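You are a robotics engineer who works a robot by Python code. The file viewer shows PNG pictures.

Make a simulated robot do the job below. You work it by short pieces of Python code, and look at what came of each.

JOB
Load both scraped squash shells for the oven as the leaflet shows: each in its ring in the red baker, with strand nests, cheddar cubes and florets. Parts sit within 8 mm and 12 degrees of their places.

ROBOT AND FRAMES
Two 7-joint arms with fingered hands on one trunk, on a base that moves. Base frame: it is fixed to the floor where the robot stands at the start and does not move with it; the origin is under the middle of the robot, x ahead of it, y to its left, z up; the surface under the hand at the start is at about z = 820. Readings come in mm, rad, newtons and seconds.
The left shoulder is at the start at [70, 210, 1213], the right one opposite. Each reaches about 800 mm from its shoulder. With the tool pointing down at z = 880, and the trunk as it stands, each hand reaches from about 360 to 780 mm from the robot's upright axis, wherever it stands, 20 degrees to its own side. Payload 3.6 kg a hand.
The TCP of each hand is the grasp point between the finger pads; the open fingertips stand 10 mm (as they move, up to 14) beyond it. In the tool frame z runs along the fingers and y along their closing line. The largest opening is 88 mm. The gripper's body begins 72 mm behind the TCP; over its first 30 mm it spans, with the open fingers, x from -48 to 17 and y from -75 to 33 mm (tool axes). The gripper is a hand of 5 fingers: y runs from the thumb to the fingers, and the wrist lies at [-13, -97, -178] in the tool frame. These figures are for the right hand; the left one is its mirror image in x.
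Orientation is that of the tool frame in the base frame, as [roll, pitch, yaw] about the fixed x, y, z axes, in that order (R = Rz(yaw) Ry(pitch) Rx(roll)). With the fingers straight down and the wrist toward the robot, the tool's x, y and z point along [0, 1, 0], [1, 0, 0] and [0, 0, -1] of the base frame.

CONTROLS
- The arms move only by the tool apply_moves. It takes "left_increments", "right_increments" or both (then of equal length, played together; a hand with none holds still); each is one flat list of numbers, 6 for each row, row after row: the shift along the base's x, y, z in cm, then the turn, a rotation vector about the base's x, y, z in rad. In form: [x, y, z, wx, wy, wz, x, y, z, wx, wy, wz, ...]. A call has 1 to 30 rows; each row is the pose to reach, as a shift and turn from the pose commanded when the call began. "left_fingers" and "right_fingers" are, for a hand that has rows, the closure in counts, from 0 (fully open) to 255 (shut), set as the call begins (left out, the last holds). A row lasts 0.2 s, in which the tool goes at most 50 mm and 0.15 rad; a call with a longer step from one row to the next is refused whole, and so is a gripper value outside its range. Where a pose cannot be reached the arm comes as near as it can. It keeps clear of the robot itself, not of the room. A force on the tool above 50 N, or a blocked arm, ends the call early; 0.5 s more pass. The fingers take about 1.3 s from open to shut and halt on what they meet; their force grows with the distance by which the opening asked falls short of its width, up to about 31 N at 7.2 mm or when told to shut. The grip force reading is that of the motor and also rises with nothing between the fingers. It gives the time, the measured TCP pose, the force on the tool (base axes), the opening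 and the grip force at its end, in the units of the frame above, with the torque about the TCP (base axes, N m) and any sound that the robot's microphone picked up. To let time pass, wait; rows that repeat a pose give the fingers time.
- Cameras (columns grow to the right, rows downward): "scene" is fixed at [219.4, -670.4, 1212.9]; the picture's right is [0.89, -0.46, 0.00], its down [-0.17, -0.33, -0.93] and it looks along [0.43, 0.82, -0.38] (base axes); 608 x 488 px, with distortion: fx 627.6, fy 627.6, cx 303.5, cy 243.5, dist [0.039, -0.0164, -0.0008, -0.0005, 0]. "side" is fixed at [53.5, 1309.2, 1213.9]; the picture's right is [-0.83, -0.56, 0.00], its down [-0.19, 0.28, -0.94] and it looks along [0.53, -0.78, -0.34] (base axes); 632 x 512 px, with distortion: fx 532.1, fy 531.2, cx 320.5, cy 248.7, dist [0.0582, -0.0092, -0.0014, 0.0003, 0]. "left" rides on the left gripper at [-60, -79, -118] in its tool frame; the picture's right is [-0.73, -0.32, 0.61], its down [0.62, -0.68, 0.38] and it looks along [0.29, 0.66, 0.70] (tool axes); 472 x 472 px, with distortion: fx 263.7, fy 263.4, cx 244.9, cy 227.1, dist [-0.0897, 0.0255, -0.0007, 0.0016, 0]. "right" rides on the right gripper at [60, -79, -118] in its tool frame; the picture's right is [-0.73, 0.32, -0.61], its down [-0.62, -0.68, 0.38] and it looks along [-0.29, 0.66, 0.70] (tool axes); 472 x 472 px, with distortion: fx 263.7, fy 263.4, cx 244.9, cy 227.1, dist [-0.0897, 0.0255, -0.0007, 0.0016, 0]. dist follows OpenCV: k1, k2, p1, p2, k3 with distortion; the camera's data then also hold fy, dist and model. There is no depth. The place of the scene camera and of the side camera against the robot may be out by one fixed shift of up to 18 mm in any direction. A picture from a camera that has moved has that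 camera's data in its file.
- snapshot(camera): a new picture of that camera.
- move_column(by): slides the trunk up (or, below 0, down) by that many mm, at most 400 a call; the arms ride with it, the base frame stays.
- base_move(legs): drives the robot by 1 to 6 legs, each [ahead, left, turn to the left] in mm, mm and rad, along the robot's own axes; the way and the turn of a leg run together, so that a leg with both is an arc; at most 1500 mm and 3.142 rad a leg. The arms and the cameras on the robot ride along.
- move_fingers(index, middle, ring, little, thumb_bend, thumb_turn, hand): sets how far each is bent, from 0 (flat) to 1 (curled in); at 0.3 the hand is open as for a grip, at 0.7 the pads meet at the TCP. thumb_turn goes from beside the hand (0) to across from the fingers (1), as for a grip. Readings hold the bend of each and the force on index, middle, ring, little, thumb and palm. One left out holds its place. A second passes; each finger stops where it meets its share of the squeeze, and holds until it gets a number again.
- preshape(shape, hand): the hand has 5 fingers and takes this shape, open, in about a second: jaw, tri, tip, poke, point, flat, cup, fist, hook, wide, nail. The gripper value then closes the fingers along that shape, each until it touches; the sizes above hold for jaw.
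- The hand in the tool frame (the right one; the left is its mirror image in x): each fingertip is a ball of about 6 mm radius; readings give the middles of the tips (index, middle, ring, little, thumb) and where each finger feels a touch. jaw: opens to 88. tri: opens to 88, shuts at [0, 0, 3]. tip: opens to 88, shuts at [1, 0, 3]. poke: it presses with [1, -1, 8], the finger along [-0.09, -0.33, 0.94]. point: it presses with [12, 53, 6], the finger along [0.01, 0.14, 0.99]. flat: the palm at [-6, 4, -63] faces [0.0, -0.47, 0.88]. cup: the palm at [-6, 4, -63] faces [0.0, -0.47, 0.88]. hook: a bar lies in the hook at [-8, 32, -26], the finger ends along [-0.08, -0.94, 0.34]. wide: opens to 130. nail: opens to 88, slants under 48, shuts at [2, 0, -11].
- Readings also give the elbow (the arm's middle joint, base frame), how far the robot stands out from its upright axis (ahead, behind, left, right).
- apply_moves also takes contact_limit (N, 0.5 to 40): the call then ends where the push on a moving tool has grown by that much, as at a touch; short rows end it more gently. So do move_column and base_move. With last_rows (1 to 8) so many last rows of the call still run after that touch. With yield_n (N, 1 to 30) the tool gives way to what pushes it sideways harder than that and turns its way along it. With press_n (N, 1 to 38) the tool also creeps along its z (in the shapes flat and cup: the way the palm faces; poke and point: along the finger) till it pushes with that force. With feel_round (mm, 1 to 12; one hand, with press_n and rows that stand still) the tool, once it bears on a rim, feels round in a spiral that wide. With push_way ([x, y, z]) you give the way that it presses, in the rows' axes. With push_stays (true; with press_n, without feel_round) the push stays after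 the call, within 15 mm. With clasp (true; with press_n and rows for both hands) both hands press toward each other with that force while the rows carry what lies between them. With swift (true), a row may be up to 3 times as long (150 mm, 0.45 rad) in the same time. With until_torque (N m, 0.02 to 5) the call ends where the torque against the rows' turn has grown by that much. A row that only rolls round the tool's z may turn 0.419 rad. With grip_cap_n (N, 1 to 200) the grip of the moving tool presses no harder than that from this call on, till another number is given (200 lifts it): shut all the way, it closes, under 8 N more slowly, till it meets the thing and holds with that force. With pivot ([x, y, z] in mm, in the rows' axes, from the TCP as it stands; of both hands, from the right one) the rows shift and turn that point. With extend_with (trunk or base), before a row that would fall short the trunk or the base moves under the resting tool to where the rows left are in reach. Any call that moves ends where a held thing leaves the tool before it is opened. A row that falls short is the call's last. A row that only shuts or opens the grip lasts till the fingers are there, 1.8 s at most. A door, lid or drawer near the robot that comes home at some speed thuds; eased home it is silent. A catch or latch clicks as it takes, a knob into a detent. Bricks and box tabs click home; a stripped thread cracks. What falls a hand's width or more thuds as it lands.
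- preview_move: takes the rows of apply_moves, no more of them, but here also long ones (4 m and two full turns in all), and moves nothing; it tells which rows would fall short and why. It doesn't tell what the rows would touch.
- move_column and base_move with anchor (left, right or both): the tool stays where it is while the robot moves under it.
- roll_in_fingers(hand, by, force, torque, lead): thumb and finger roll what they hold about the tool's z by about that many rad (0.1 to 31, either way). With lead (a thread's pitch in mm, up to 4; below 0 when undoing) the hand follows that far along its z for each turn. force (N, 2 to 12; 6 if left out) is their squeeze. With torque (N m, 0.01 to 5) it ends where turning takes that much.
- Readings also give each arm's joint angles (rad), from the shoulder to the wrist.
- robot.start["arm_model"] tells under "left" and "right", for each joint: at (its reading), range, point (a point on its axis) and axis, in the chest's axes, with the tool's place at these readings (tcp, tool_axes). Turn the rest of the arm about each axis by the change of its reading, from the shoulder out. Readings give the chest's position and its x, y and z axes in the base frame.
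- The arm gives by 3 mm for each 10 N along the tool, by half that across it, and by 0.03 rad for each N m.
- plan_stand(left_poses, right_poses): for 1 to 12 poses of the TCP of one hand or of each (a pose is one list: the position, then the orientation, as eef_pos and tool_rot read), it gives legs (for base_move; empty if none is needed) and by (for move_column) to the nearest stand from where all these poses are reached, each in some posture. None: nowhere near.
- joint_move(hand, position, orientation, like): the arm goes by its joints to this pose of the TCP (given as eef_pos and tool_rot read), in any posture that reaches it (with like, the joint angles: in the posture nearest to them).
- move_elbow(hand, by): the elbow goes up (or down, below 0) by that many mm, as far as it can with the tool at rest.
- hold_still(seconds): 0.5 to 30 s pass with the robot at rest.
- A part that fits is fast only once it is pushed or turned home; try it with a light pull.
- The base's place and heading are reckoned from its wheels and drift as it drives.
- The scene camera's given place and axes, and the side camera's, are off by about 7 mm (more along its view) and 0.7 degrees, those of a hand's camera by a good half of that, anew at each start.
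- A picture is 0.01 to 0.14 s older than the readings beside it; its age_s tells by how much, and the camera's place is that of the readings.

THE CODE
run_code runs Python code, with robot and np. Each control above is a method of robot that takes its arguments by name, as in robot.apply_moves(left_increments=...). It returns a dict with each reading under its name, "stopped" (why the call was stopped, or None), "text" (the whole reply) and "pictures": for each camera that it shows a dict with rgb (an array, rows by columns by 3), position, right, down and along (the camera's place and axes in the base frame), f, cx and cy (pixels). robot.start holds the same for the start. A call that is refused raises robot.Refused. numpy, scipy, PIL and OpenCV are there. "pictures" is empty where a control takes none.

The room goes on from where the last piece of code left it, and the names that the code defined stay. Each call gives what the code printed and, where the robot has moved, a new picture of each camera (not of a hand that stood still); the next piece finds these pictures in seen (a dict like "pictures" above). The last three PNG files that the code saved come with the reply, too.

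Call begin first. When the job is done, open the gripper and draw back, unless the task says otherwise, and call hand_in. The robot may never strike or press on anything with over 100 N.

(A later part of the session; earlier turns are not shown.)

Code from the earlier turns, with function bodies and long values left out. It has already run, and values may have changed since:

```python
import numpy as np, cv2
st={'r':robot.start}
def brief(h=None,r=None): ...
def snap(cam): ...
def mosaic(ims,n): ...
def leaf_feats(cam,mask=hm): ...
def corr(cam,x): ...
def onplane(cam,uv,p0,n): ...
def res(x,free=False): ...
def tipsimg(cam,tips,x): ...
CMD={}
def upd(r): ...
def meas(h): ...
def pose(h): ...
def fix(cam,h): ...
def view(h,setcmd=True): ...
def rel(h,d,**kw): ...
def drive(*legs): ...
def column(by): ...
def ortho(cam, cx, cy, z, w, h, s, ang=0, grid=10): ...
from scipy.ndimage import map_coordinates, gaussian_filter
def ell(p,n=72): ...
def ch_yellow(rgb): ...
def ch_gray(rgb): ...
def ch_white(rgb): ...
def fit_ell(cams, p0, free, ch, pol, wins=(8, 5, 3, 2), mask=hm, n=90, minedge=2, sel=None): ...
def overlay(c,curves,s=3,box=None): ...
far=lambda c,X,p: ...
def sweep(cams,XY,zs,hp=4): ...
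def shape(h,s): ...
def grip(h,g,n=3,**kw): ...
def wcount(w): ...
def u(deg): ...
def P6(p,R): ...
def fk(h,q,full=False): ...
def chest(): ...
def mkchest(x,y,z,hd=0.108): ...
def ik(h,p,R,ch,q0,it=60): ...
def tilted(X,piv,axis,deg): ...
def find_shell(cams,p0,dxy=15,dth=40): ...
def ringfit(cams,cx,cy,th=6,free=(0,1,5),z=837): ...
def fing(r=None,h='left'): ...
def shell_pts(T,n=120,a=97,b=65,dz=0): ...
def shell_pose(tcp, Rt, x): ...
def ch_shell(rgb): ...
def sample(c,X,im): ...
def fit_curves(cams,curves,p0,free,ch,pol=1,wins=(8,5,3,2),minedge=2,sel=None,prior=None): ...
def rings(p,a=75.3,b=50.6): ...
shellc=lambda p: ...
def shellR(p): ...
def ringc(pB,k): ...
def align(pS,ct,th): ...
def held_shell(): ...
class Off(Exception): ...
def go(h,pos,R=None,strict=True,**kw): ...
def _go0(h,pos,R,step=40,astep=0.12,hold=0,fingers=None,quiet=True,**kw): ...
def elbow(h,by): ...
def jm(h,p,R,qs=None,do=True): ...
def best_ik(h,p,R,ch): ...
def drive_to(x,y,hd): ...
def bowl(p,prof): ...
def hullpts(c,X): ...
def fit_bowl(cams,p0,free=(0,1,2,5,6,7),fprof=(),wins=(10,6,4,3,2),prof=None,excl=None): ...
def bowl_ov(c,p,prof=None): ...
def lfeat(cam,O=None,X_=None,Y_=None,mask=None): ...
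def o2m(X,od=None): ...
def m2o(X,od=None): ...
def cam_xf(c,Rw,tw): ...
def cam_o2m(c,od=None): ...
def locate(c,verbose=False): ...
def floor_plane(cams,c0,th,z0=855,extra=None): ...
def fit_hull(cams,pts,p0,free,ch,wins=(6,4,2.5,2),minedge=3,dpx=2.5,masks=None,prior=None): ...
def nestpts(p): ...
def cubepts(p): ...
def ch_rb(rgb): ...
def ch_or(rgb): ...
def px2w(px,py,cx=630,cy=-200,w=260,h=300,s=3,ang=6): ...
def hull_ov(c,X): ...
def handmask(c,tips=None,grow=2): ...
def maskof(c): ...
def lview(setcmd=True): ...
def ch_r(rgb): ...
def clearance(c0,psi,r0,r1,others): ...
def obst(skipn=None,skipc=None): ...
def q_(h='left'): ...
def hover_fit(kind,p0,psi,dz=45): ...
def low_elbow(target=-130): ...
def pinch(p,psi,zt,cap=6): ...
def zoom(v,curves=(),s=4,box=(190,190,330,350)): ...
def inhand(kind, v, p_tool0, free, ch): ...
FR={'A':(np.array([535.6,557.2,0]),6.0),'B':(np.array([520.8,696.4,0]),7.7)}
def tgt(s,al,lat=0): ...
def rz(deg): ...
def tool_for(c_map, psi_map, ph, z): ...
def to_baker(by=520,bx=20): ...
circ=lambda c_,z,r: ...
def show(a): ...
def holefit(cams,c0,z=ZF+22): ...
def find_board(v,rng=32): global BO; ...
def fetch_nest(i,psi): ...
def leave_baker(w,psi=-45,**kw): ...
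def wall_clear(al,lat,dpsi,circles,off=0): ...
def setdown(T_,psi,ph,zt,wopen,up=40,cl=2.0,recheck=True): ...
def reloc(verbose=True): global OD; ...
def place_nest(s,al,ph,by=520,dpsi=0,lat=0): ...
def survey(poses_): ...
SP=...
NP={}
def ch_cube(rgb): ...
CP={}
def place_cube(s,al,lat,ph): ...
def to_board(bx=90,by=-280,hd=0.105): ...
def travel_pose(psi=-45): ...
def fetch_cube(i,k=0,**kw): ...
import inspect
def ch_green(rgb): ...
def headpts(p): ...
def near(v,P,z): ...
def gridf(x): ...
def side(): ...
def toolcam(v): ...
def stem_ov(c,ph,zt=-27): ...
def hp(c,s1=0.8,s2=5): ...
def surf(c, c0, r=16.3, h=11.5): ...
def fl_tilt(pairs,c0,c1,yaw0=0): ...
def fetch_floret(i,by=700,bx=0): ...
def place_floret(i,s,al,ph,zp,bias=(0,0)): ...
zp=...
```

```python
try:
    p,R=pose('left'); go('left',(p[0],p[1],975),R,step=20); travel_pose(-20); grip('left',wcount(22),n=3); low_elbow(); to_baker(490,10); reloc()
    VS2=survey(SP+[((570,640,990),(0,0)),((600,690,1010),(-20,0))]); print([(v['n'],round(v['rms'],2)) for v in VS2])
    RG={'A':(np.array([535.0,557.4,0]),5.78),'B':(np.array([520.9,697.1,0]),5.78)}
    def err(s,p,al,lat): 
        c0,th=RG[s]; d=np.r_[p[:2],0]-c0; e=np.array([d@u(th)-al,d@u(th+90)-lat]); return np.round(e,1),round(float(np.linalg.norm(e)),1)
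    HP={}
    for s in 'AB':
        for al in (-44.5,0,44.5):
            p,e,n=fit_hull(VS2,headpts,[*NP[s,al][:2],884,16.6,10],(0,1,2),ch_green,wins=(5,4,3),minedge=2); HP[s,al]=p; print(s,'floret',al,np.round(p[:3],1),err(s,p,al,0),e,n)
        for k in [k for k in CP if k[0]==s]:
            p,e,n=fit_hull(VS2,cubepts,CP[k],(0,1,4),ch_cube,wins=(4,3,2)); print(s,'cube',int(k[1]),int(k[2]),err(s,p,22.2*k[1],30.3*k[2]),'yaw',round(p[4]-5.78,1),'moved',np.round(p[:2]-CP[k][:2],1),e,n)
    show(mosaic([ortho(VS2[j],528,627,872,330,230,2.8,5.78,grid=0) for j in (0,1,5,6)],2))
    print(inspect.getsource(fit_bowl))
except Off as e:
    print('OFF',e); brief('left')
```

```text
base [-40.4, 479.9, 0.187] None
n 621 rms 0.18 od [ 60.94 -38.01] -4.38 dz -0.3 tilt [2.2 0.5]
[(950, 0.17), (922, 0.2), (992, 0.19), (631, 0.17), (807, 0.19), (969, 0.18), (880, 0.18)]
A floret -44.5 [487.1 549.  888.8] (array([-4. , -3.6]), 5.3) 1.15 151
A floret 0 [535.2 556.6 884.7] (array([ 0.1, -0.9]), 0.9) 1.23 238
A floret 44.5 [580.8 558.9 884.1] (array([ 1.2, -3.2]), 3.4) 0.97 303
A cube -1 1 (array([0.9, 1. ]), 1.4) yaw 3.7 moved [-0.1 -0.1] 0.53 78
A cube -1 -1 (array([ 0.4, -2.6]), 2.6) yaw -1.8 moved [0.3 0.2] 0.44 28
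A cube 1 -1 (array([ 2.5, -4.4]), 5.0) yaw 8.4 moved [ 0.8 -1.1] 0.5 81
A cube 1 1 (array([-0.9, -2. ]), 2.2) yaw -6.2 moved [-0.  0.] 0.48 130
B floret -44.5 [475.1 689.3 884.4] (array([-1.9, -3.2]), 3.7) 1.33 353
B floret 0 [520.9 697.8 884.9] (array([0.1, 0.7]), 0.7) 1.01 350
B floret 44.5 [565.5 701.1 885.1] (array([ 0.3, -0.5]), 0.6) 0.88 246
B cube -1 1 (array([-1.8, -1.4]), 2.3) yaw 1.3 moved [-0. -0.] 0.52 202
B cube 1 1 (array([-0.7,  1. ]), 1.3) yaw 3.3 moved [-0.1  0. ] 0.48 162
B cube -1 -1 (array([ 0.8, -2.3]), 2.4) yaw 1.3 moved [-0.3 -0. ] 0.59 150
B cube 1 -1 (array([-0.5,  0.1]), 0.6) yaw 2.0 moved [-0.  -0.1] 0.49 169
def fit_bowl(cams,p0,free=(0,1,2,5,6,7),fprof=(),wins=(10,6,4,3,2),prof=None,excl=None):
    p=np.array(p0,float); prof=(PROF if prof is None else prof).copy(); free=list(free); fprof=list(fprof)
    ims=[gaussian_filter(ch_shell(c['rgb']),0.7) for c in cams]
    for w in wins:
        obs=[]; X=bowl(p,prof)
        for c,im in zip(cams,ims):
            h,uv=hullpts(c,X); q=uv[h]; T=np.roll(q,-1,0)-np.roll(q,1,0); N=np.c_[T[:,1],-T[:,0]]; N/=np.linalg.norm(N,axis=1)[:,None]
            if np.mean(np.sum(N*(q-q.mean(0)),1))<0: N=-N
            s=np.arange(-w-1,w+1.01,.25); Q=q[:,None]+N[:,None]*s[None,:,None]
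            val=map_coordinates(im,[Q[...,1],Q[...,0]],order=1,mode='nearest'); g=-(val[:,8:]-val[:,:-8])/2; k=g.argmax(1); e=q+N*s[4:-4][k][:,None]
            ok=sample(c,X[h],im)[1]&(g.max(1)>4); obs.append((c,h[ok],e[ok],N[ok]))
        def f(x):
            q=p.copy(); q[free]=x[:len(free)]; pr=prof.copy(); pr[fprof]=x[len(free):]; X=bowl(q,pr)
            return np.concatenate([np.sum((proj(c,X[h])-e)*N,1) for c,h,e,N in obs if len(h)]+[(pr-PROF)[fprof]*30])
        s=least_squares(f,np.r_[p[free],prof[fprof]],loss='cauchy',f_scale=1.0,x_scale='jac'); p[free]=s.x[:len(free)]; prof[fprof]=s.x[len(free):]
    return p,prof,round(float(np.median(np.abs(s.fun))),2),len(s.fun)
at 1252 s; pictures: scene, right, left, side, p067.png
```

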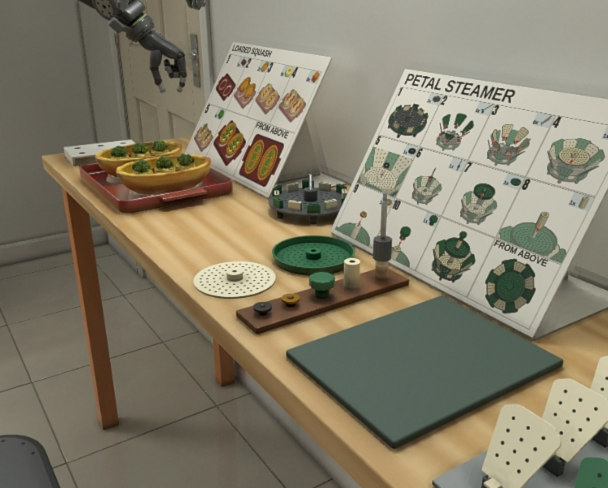

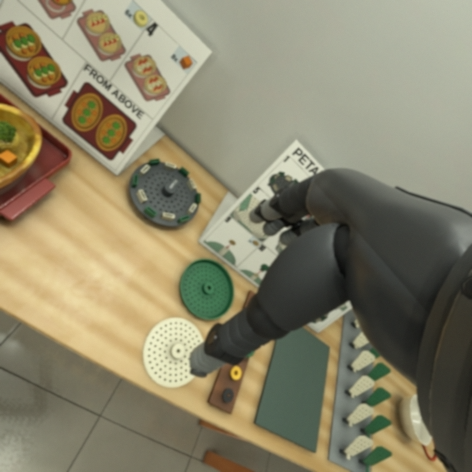

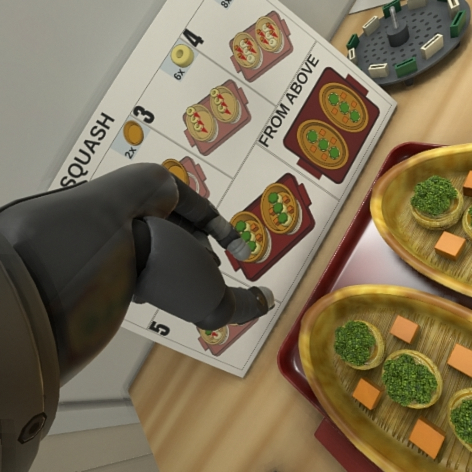

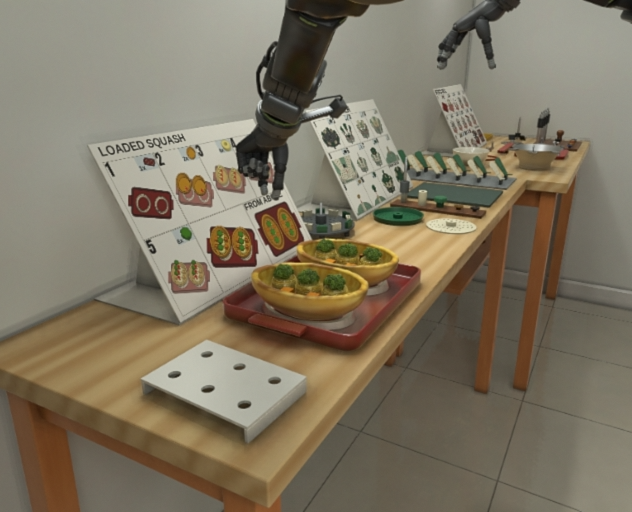

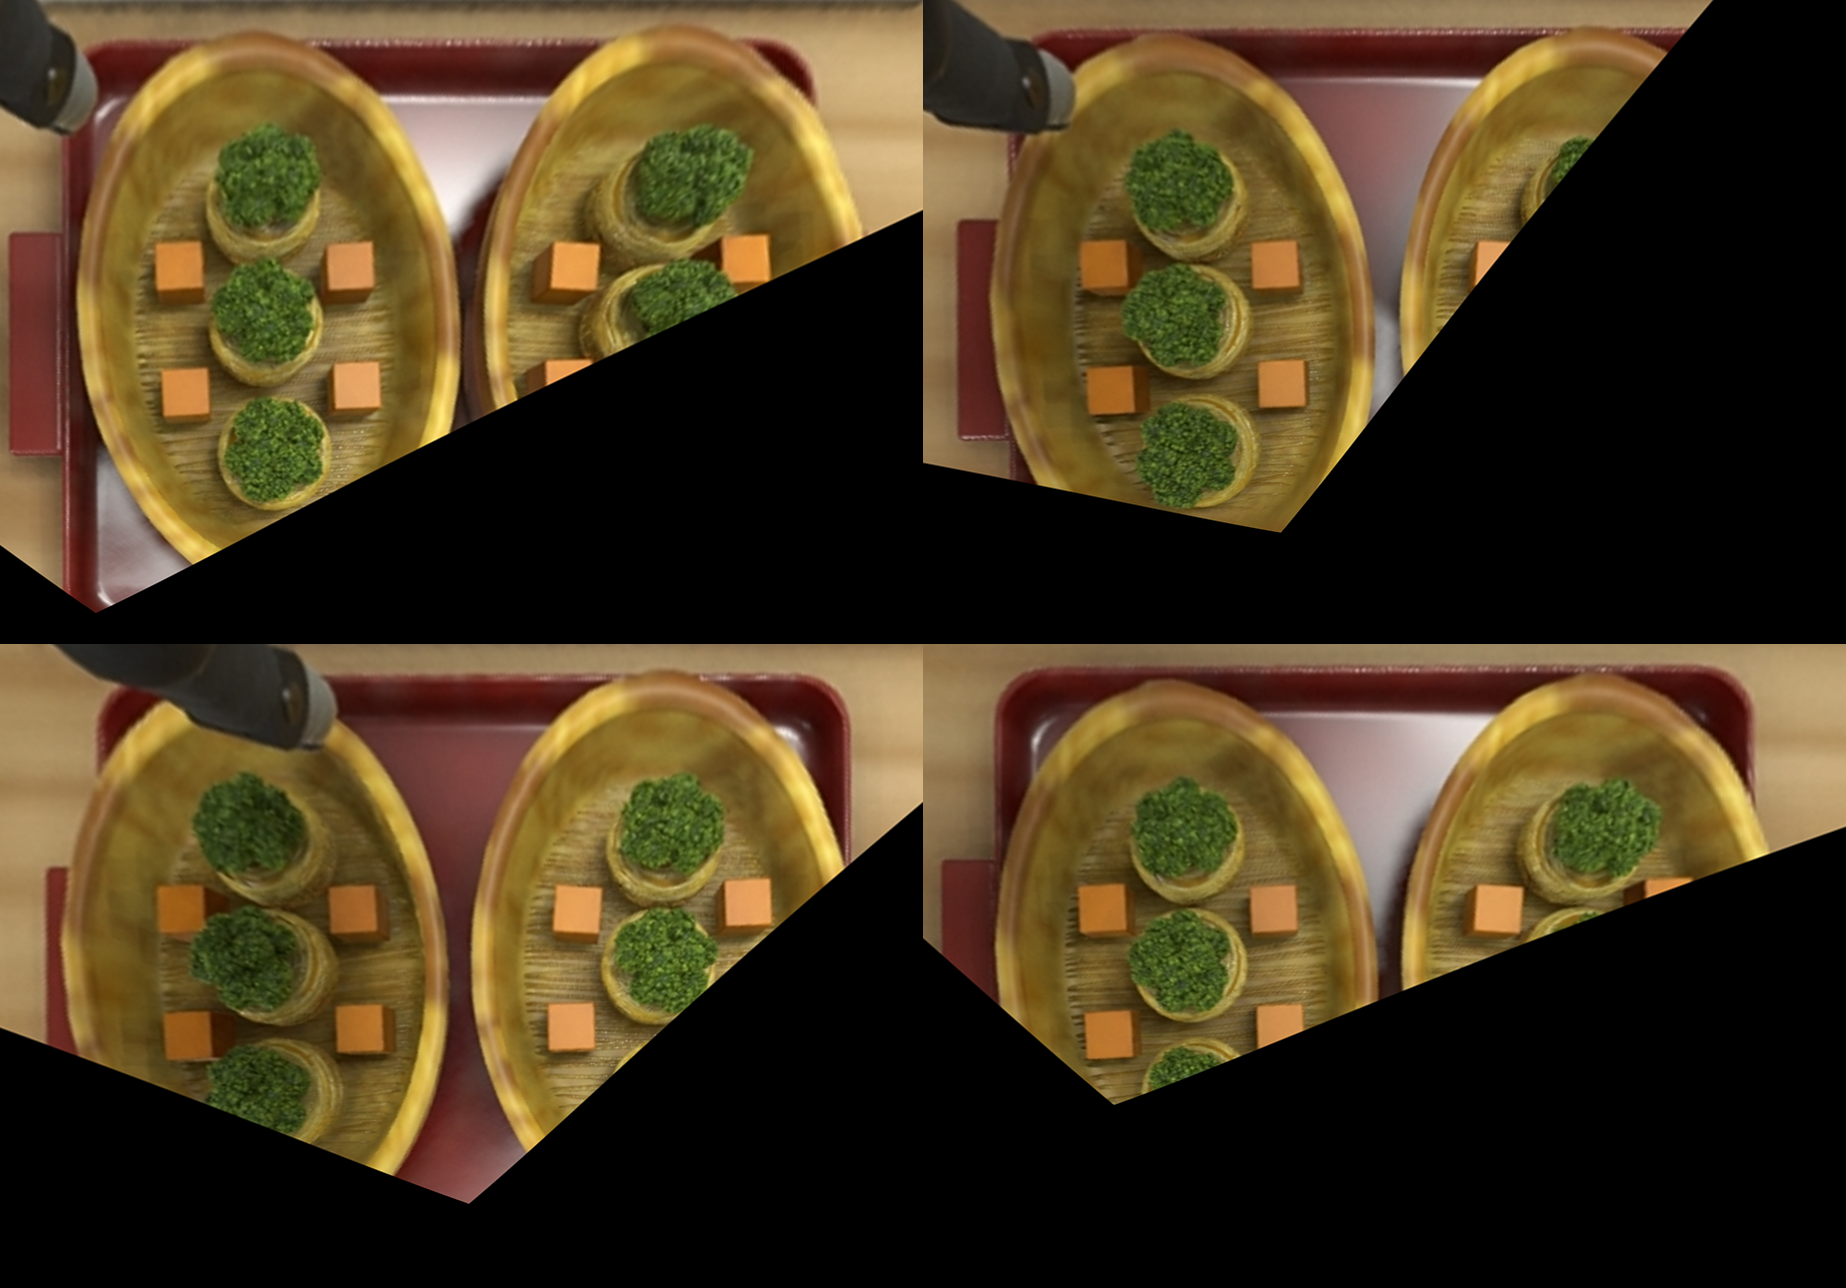

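```python
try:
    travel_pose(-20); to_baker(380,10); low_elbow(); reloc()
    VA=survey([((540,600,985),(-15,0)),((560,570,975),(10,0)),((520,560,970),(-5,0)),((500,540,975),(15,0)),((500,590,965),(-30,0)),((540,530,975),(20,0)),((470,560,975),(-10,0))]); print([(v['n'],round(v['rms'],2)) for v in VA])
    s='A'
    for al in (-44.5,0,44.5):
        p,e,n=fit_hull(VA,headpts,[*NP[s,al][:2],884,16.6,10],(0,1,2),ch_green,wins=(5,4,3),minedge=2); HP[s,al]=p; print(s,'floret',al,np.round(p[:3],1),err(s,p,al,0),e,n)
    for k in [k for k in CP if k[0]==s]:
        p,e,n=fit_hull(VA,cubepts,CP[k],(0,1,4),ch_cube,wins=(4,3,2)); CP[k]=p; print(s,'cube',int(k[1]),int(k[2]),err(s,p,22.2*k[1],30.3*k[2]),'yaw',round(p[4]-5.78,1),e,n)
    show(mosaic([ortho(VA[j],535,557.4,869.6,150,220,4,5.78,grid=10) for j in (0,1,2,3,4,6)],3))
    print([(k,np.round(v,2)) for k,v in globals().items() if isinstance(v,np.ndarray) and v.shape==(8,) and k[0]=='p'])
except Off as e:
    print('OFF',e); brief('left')
```

```text
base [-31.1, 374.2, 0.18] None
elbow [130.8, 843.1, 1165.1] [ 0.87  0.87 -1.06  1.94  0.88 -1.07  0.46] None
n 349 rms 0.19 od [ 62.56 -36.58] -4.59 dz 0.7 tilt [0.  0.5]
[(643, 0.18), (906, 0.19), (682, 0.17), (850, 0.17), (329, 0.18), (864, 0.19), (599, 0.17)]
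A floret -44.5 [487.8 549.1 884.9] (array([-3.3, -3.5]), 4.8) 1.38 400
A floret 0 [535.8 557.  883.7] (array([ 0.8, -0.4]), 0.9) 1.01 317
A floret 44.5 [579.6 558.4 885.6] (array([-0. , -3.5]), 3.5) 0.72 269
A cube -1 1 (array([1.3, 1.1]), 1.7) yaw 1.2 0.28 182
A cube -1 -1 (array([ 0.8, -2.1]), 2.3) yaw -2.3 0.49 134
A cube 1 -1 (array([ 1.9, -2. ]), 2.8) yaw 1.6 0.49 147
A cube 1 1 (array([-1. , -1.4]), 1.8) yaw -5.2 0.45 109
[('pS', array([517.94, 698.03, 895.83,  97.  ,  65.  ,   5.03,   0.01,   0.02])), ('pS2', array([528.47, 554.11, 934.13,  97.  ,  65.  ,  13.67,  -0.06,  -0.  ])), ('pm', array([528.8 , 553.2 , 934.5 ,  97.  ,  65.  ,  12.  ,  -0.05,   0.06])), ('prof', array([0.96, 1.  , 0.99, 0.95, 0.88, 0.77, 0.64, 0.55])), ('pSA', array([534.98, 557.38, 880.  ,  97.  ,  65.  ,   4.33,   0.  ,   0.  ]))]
at 1268 s; pictures: scene, right, left, side, p068.png
```

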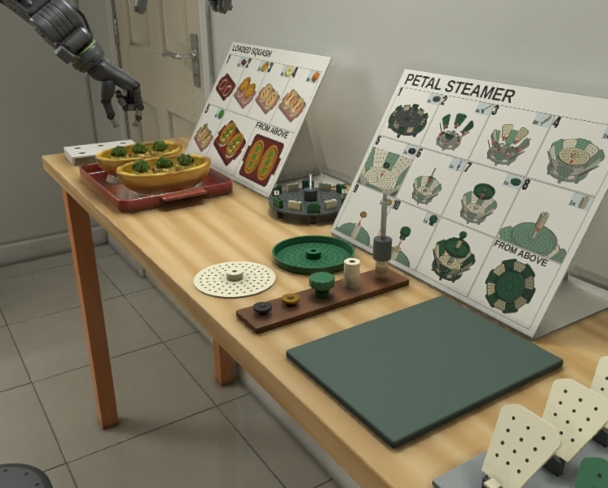

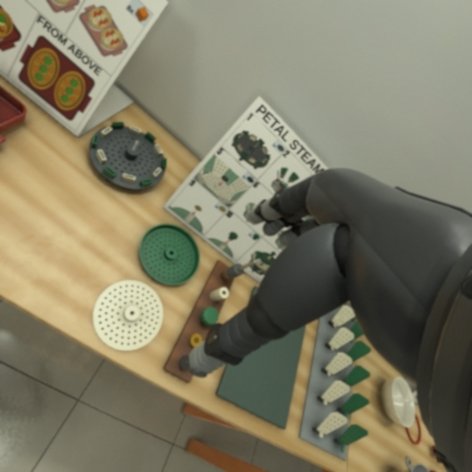

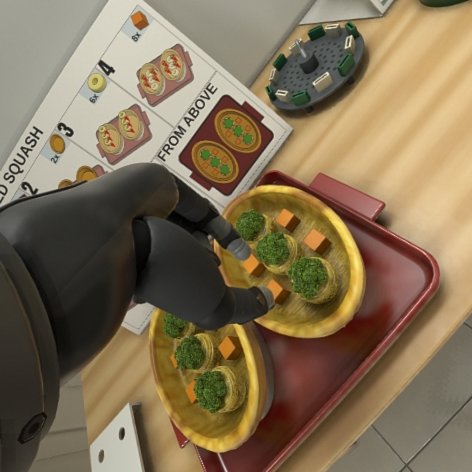

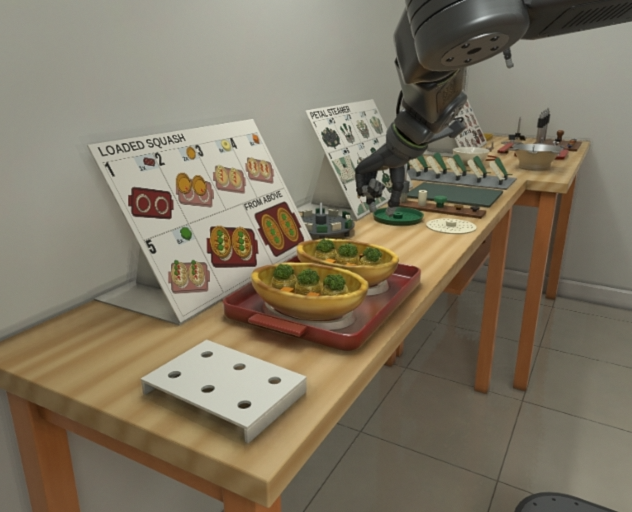

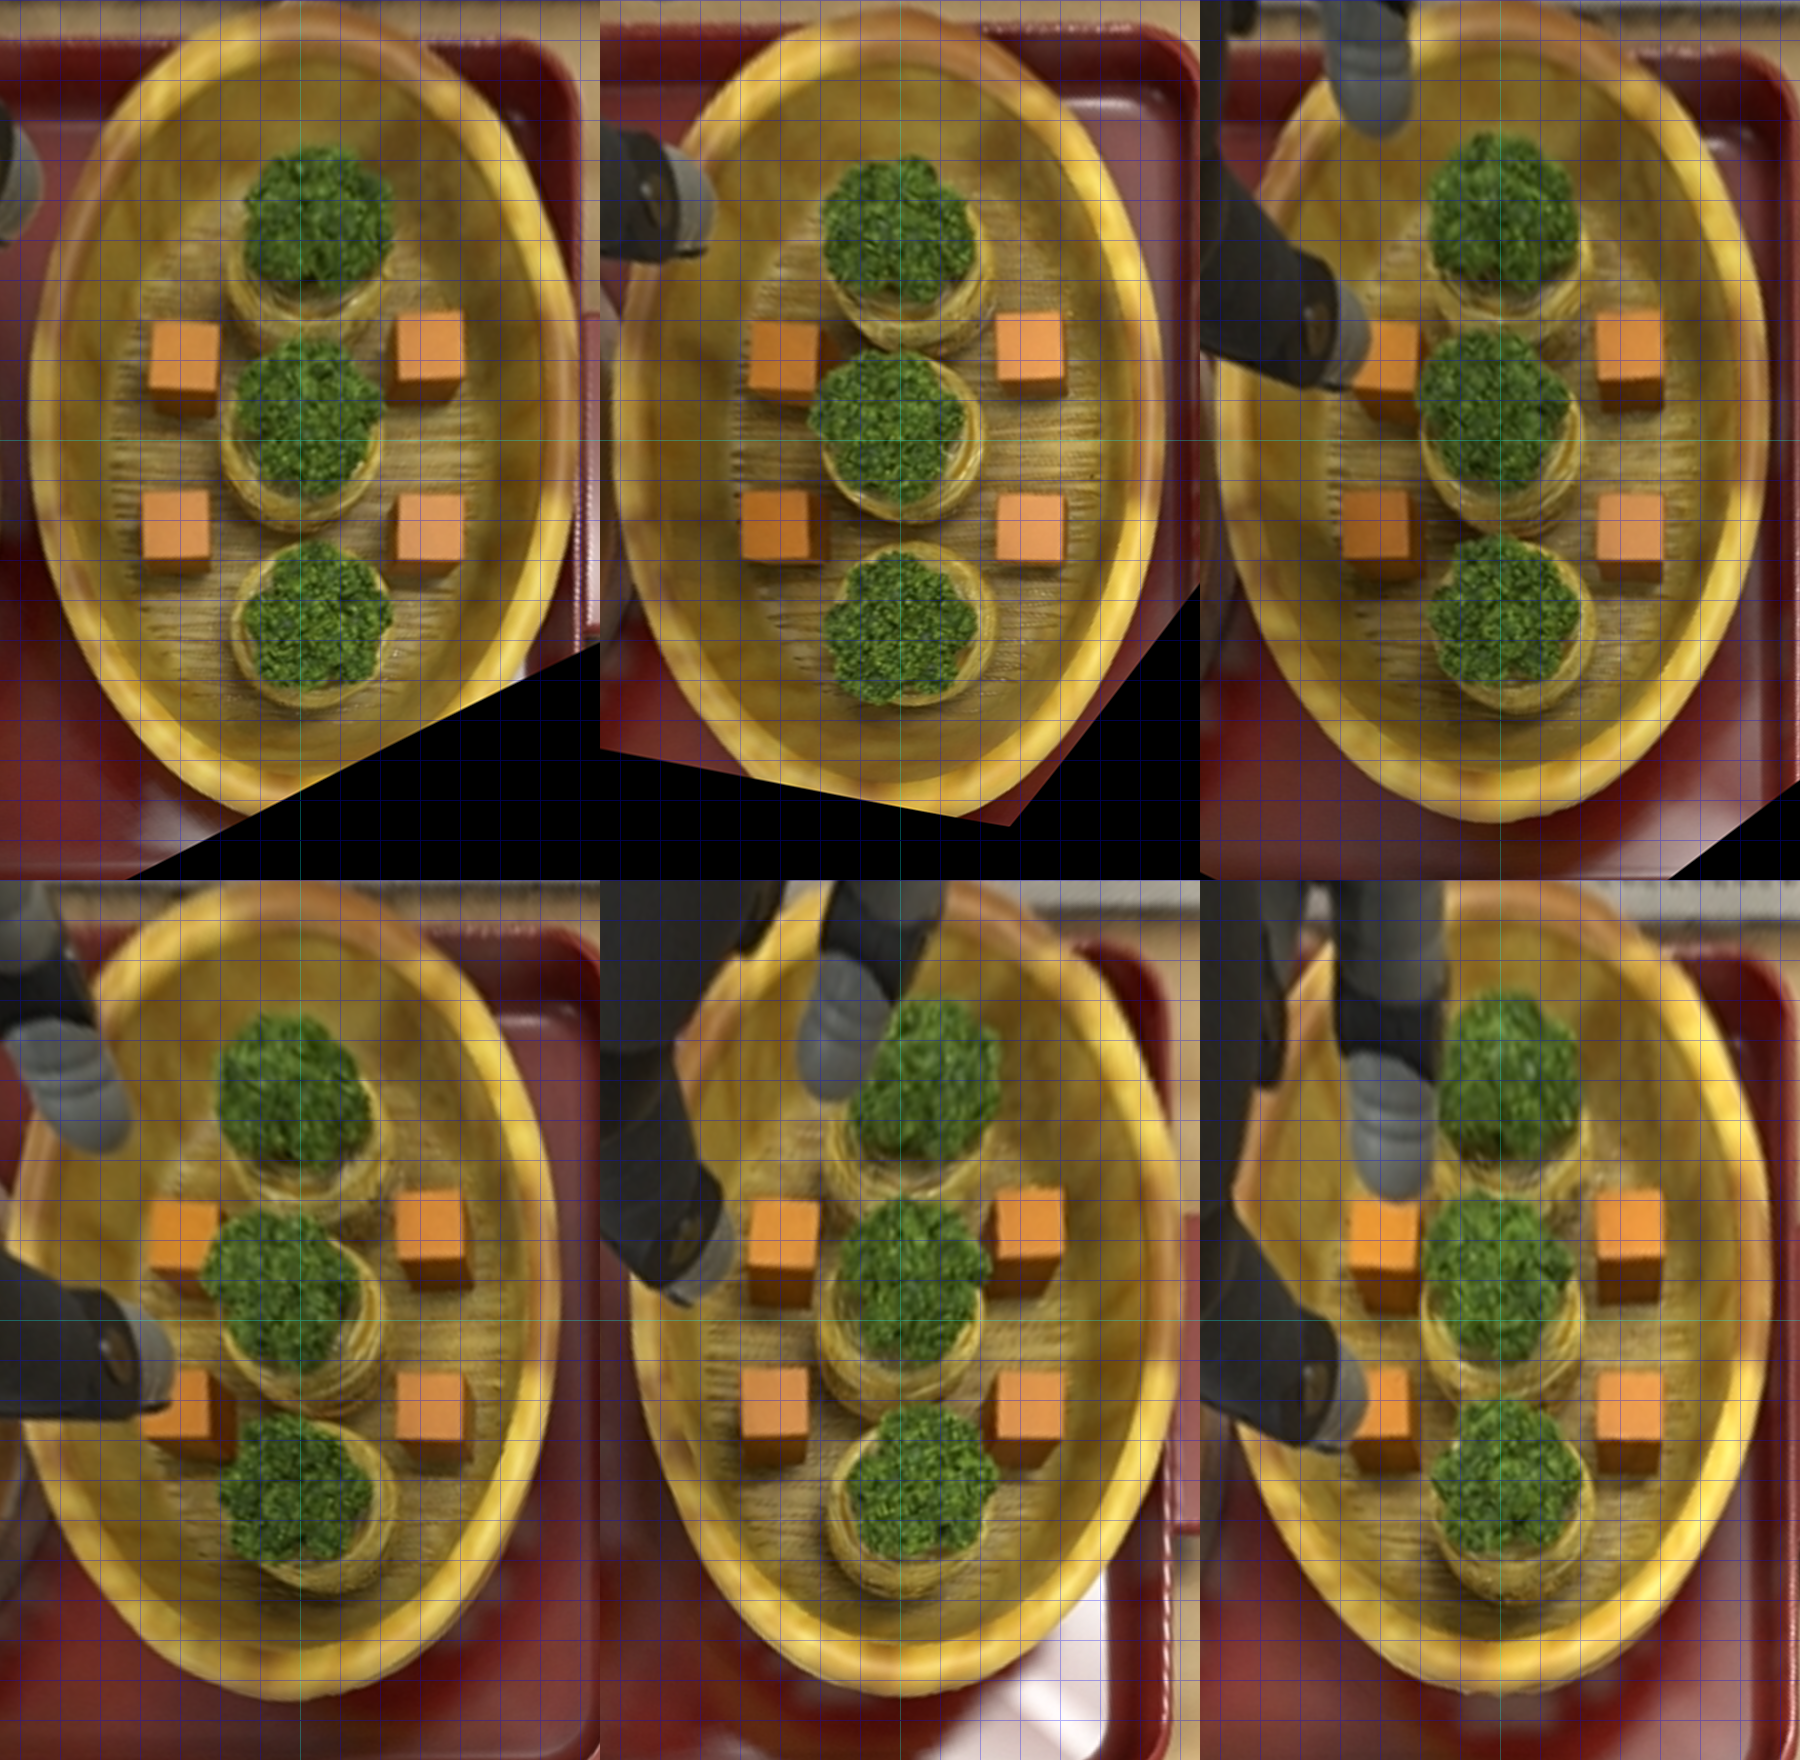

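```python
ALL=VS2+VA
for s in 'AB':
    c0,th=FR[s]; p,_,e,n=fit_bowl(ALL,[c0[0],c0[1],880,97,65,th,0,0],wins=(6,4,3,2)); print(s,'shell',np.round(p,3),err(s,p,0,0),e,n)
    for al in (-44.5,0,44.5):
        cams=VA if s=='A' else VS2
        o=fit_curves(cams,lambda q:[ell([q[0],q[1],869,q[2],q[2],0],48)],[*NP[s,al][:2],20.],(0,1,2),ch_gray,pol=1,wins=(3,2),minedge=3); print('  nest',al,np.round(o[0],1),err(s,o[0],al,0),o[1:])
try:
    travel_pose(-20); grip('left',0,n=6)
    bx,by,bh=st['r']['robot x, y, heading']
    r=upd(robot.base_move(legs=[[-220,-60,0]])); CMD.clear(); r=upd(robot.hold_still(seconds=3)); brief('left'); brief('right')
    out=[]
    for k in ('scene','side'):
        a=robot.start['pictures'][k]['rgb']; b=robot.snapshot(camera=k)['pictures'][k]['rgb']
        d=np.clip(np.abs(gaussian_filter(a.astype(float),(1,1,0))-gaussian_filter(b.astype(float),(1,1,0)))*4,0,255).astype('u1'); show(np.hstack([a,b,d]))
except Off as e:
    print('OFF',e); brief('left')
```

```text
A shell [535.62 556.91 886.04  97.    65.     6.38   0.01   0.01] (array([ 0.6, -0.5]), 0.8) 0.9 689
  nest -44.5 [489.6 549.7  20.7] (array([-1.5, -3. ]), 3.4) (0.47, 296)
  nest 0 [536.2 557.2  20.9] (array([ 1.1, -0.4]), 1.2) (0.4, 295)
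  nest 44.5 [579.7 559.8  20.6] (array([ 0.2, -2.1]), 2.2) (0.5, 248)
B shell [520.86 695.52 883.3   97.    65.    11.58   0.01   0.01] (array([-0.2, -1.6]), 1.6) 0.8 602
  nest -44.5 [475.3 688.8  20.7] (array([-1.7, -3.6]), 4.0) (0.44, 260)
  nest 0 [521.5 696.7  20.7] (array([ 0.5, -0.5]), 0.7) (0.39, 293)
  nest 44.5 [565.4 702.3  20.7] (array([0.3, 0.7]), 0.7) (0.47, 225)
left pos [250.0, 513.0, 999.3] rot [3.138, 0.002, 1.224] F [-0.3, 0.6, 0.9] w 79.4 gf 0.0 ff [0.0, 0.0, 0.0, 0.1, 0.0, 0.0] q [ 1.57  0.89 -1.96  1.93  0.92 -0.69  0.85]
right pos [238.8, 52.6, 1193.9] rot [3.14, 0.002, 1.742] F [0.1, 0.4, 0.2] w 87.6 gf 0.1 ff [0.0, 0.1, 0.1, 0.0, 0.1, 0.1] q [ 1.67  1.49 -1.38  2.35  1.28 -1.36  0.89]
at 1282 s; pictures: scene, right, left, side, p069.png, p070.png
```

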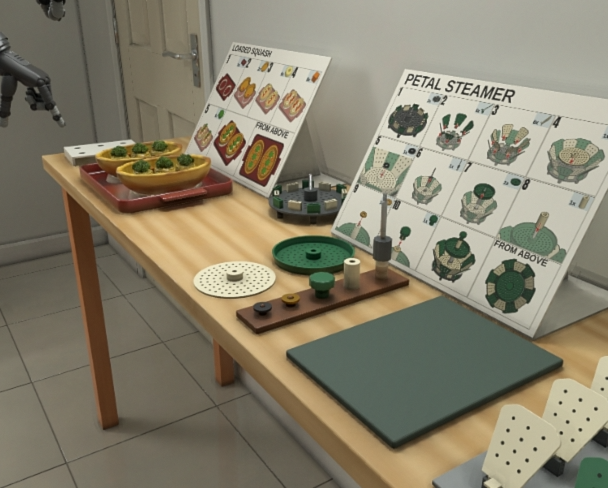

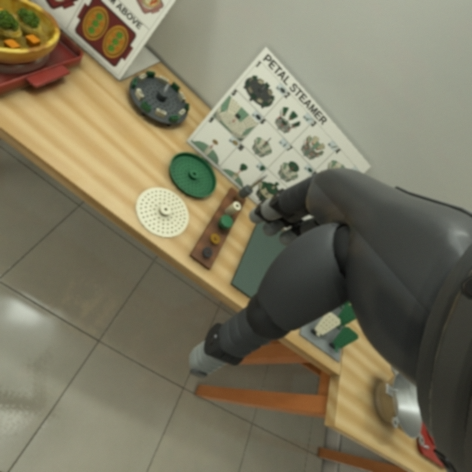

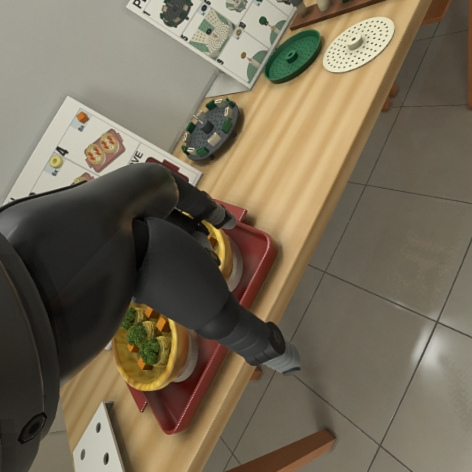

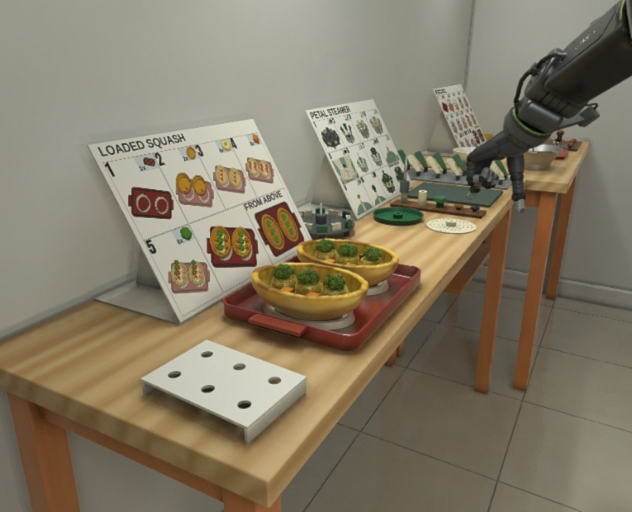

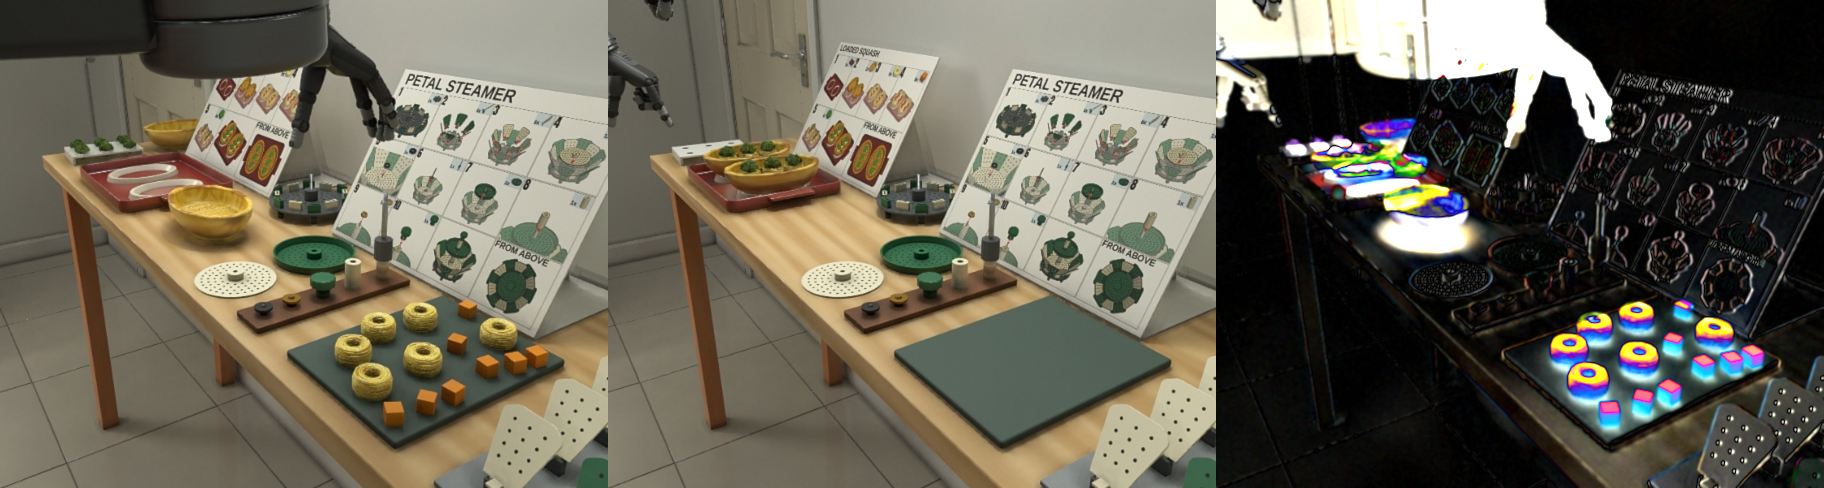

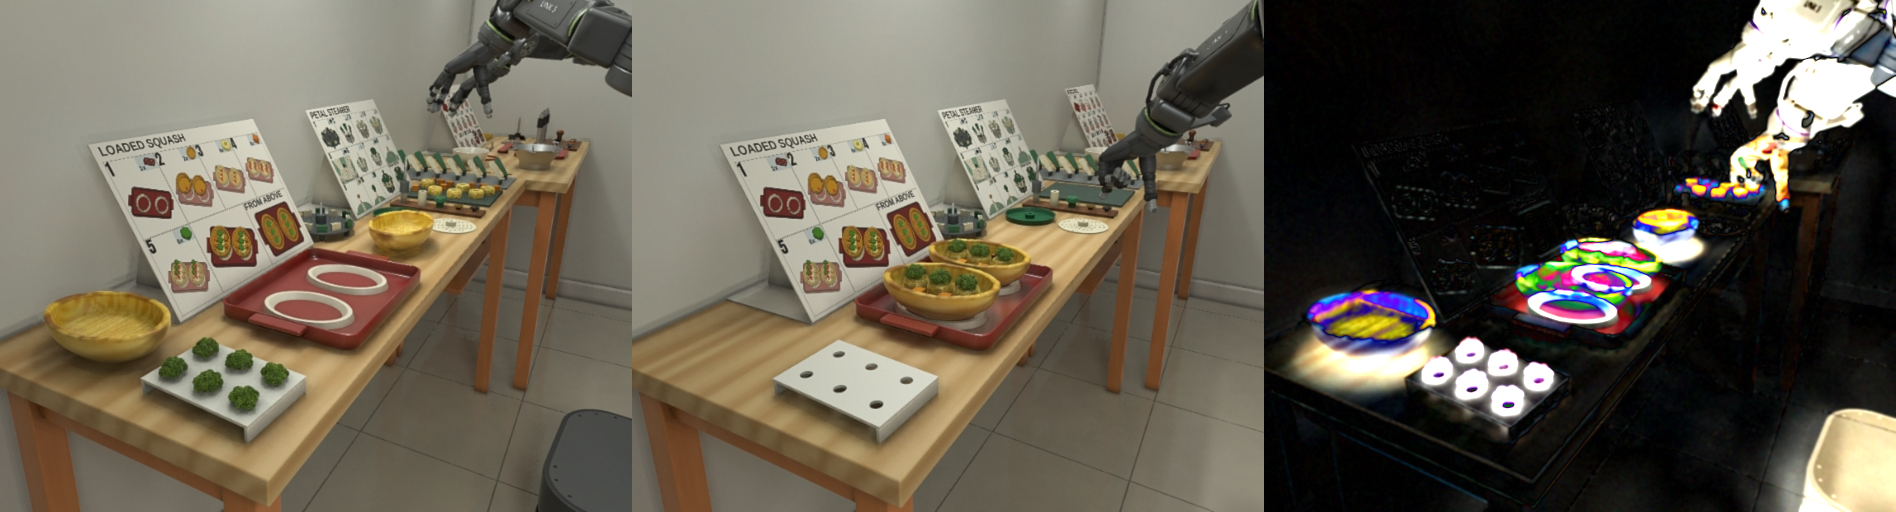

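Request:
hand_in()

```text
Handed in.
```

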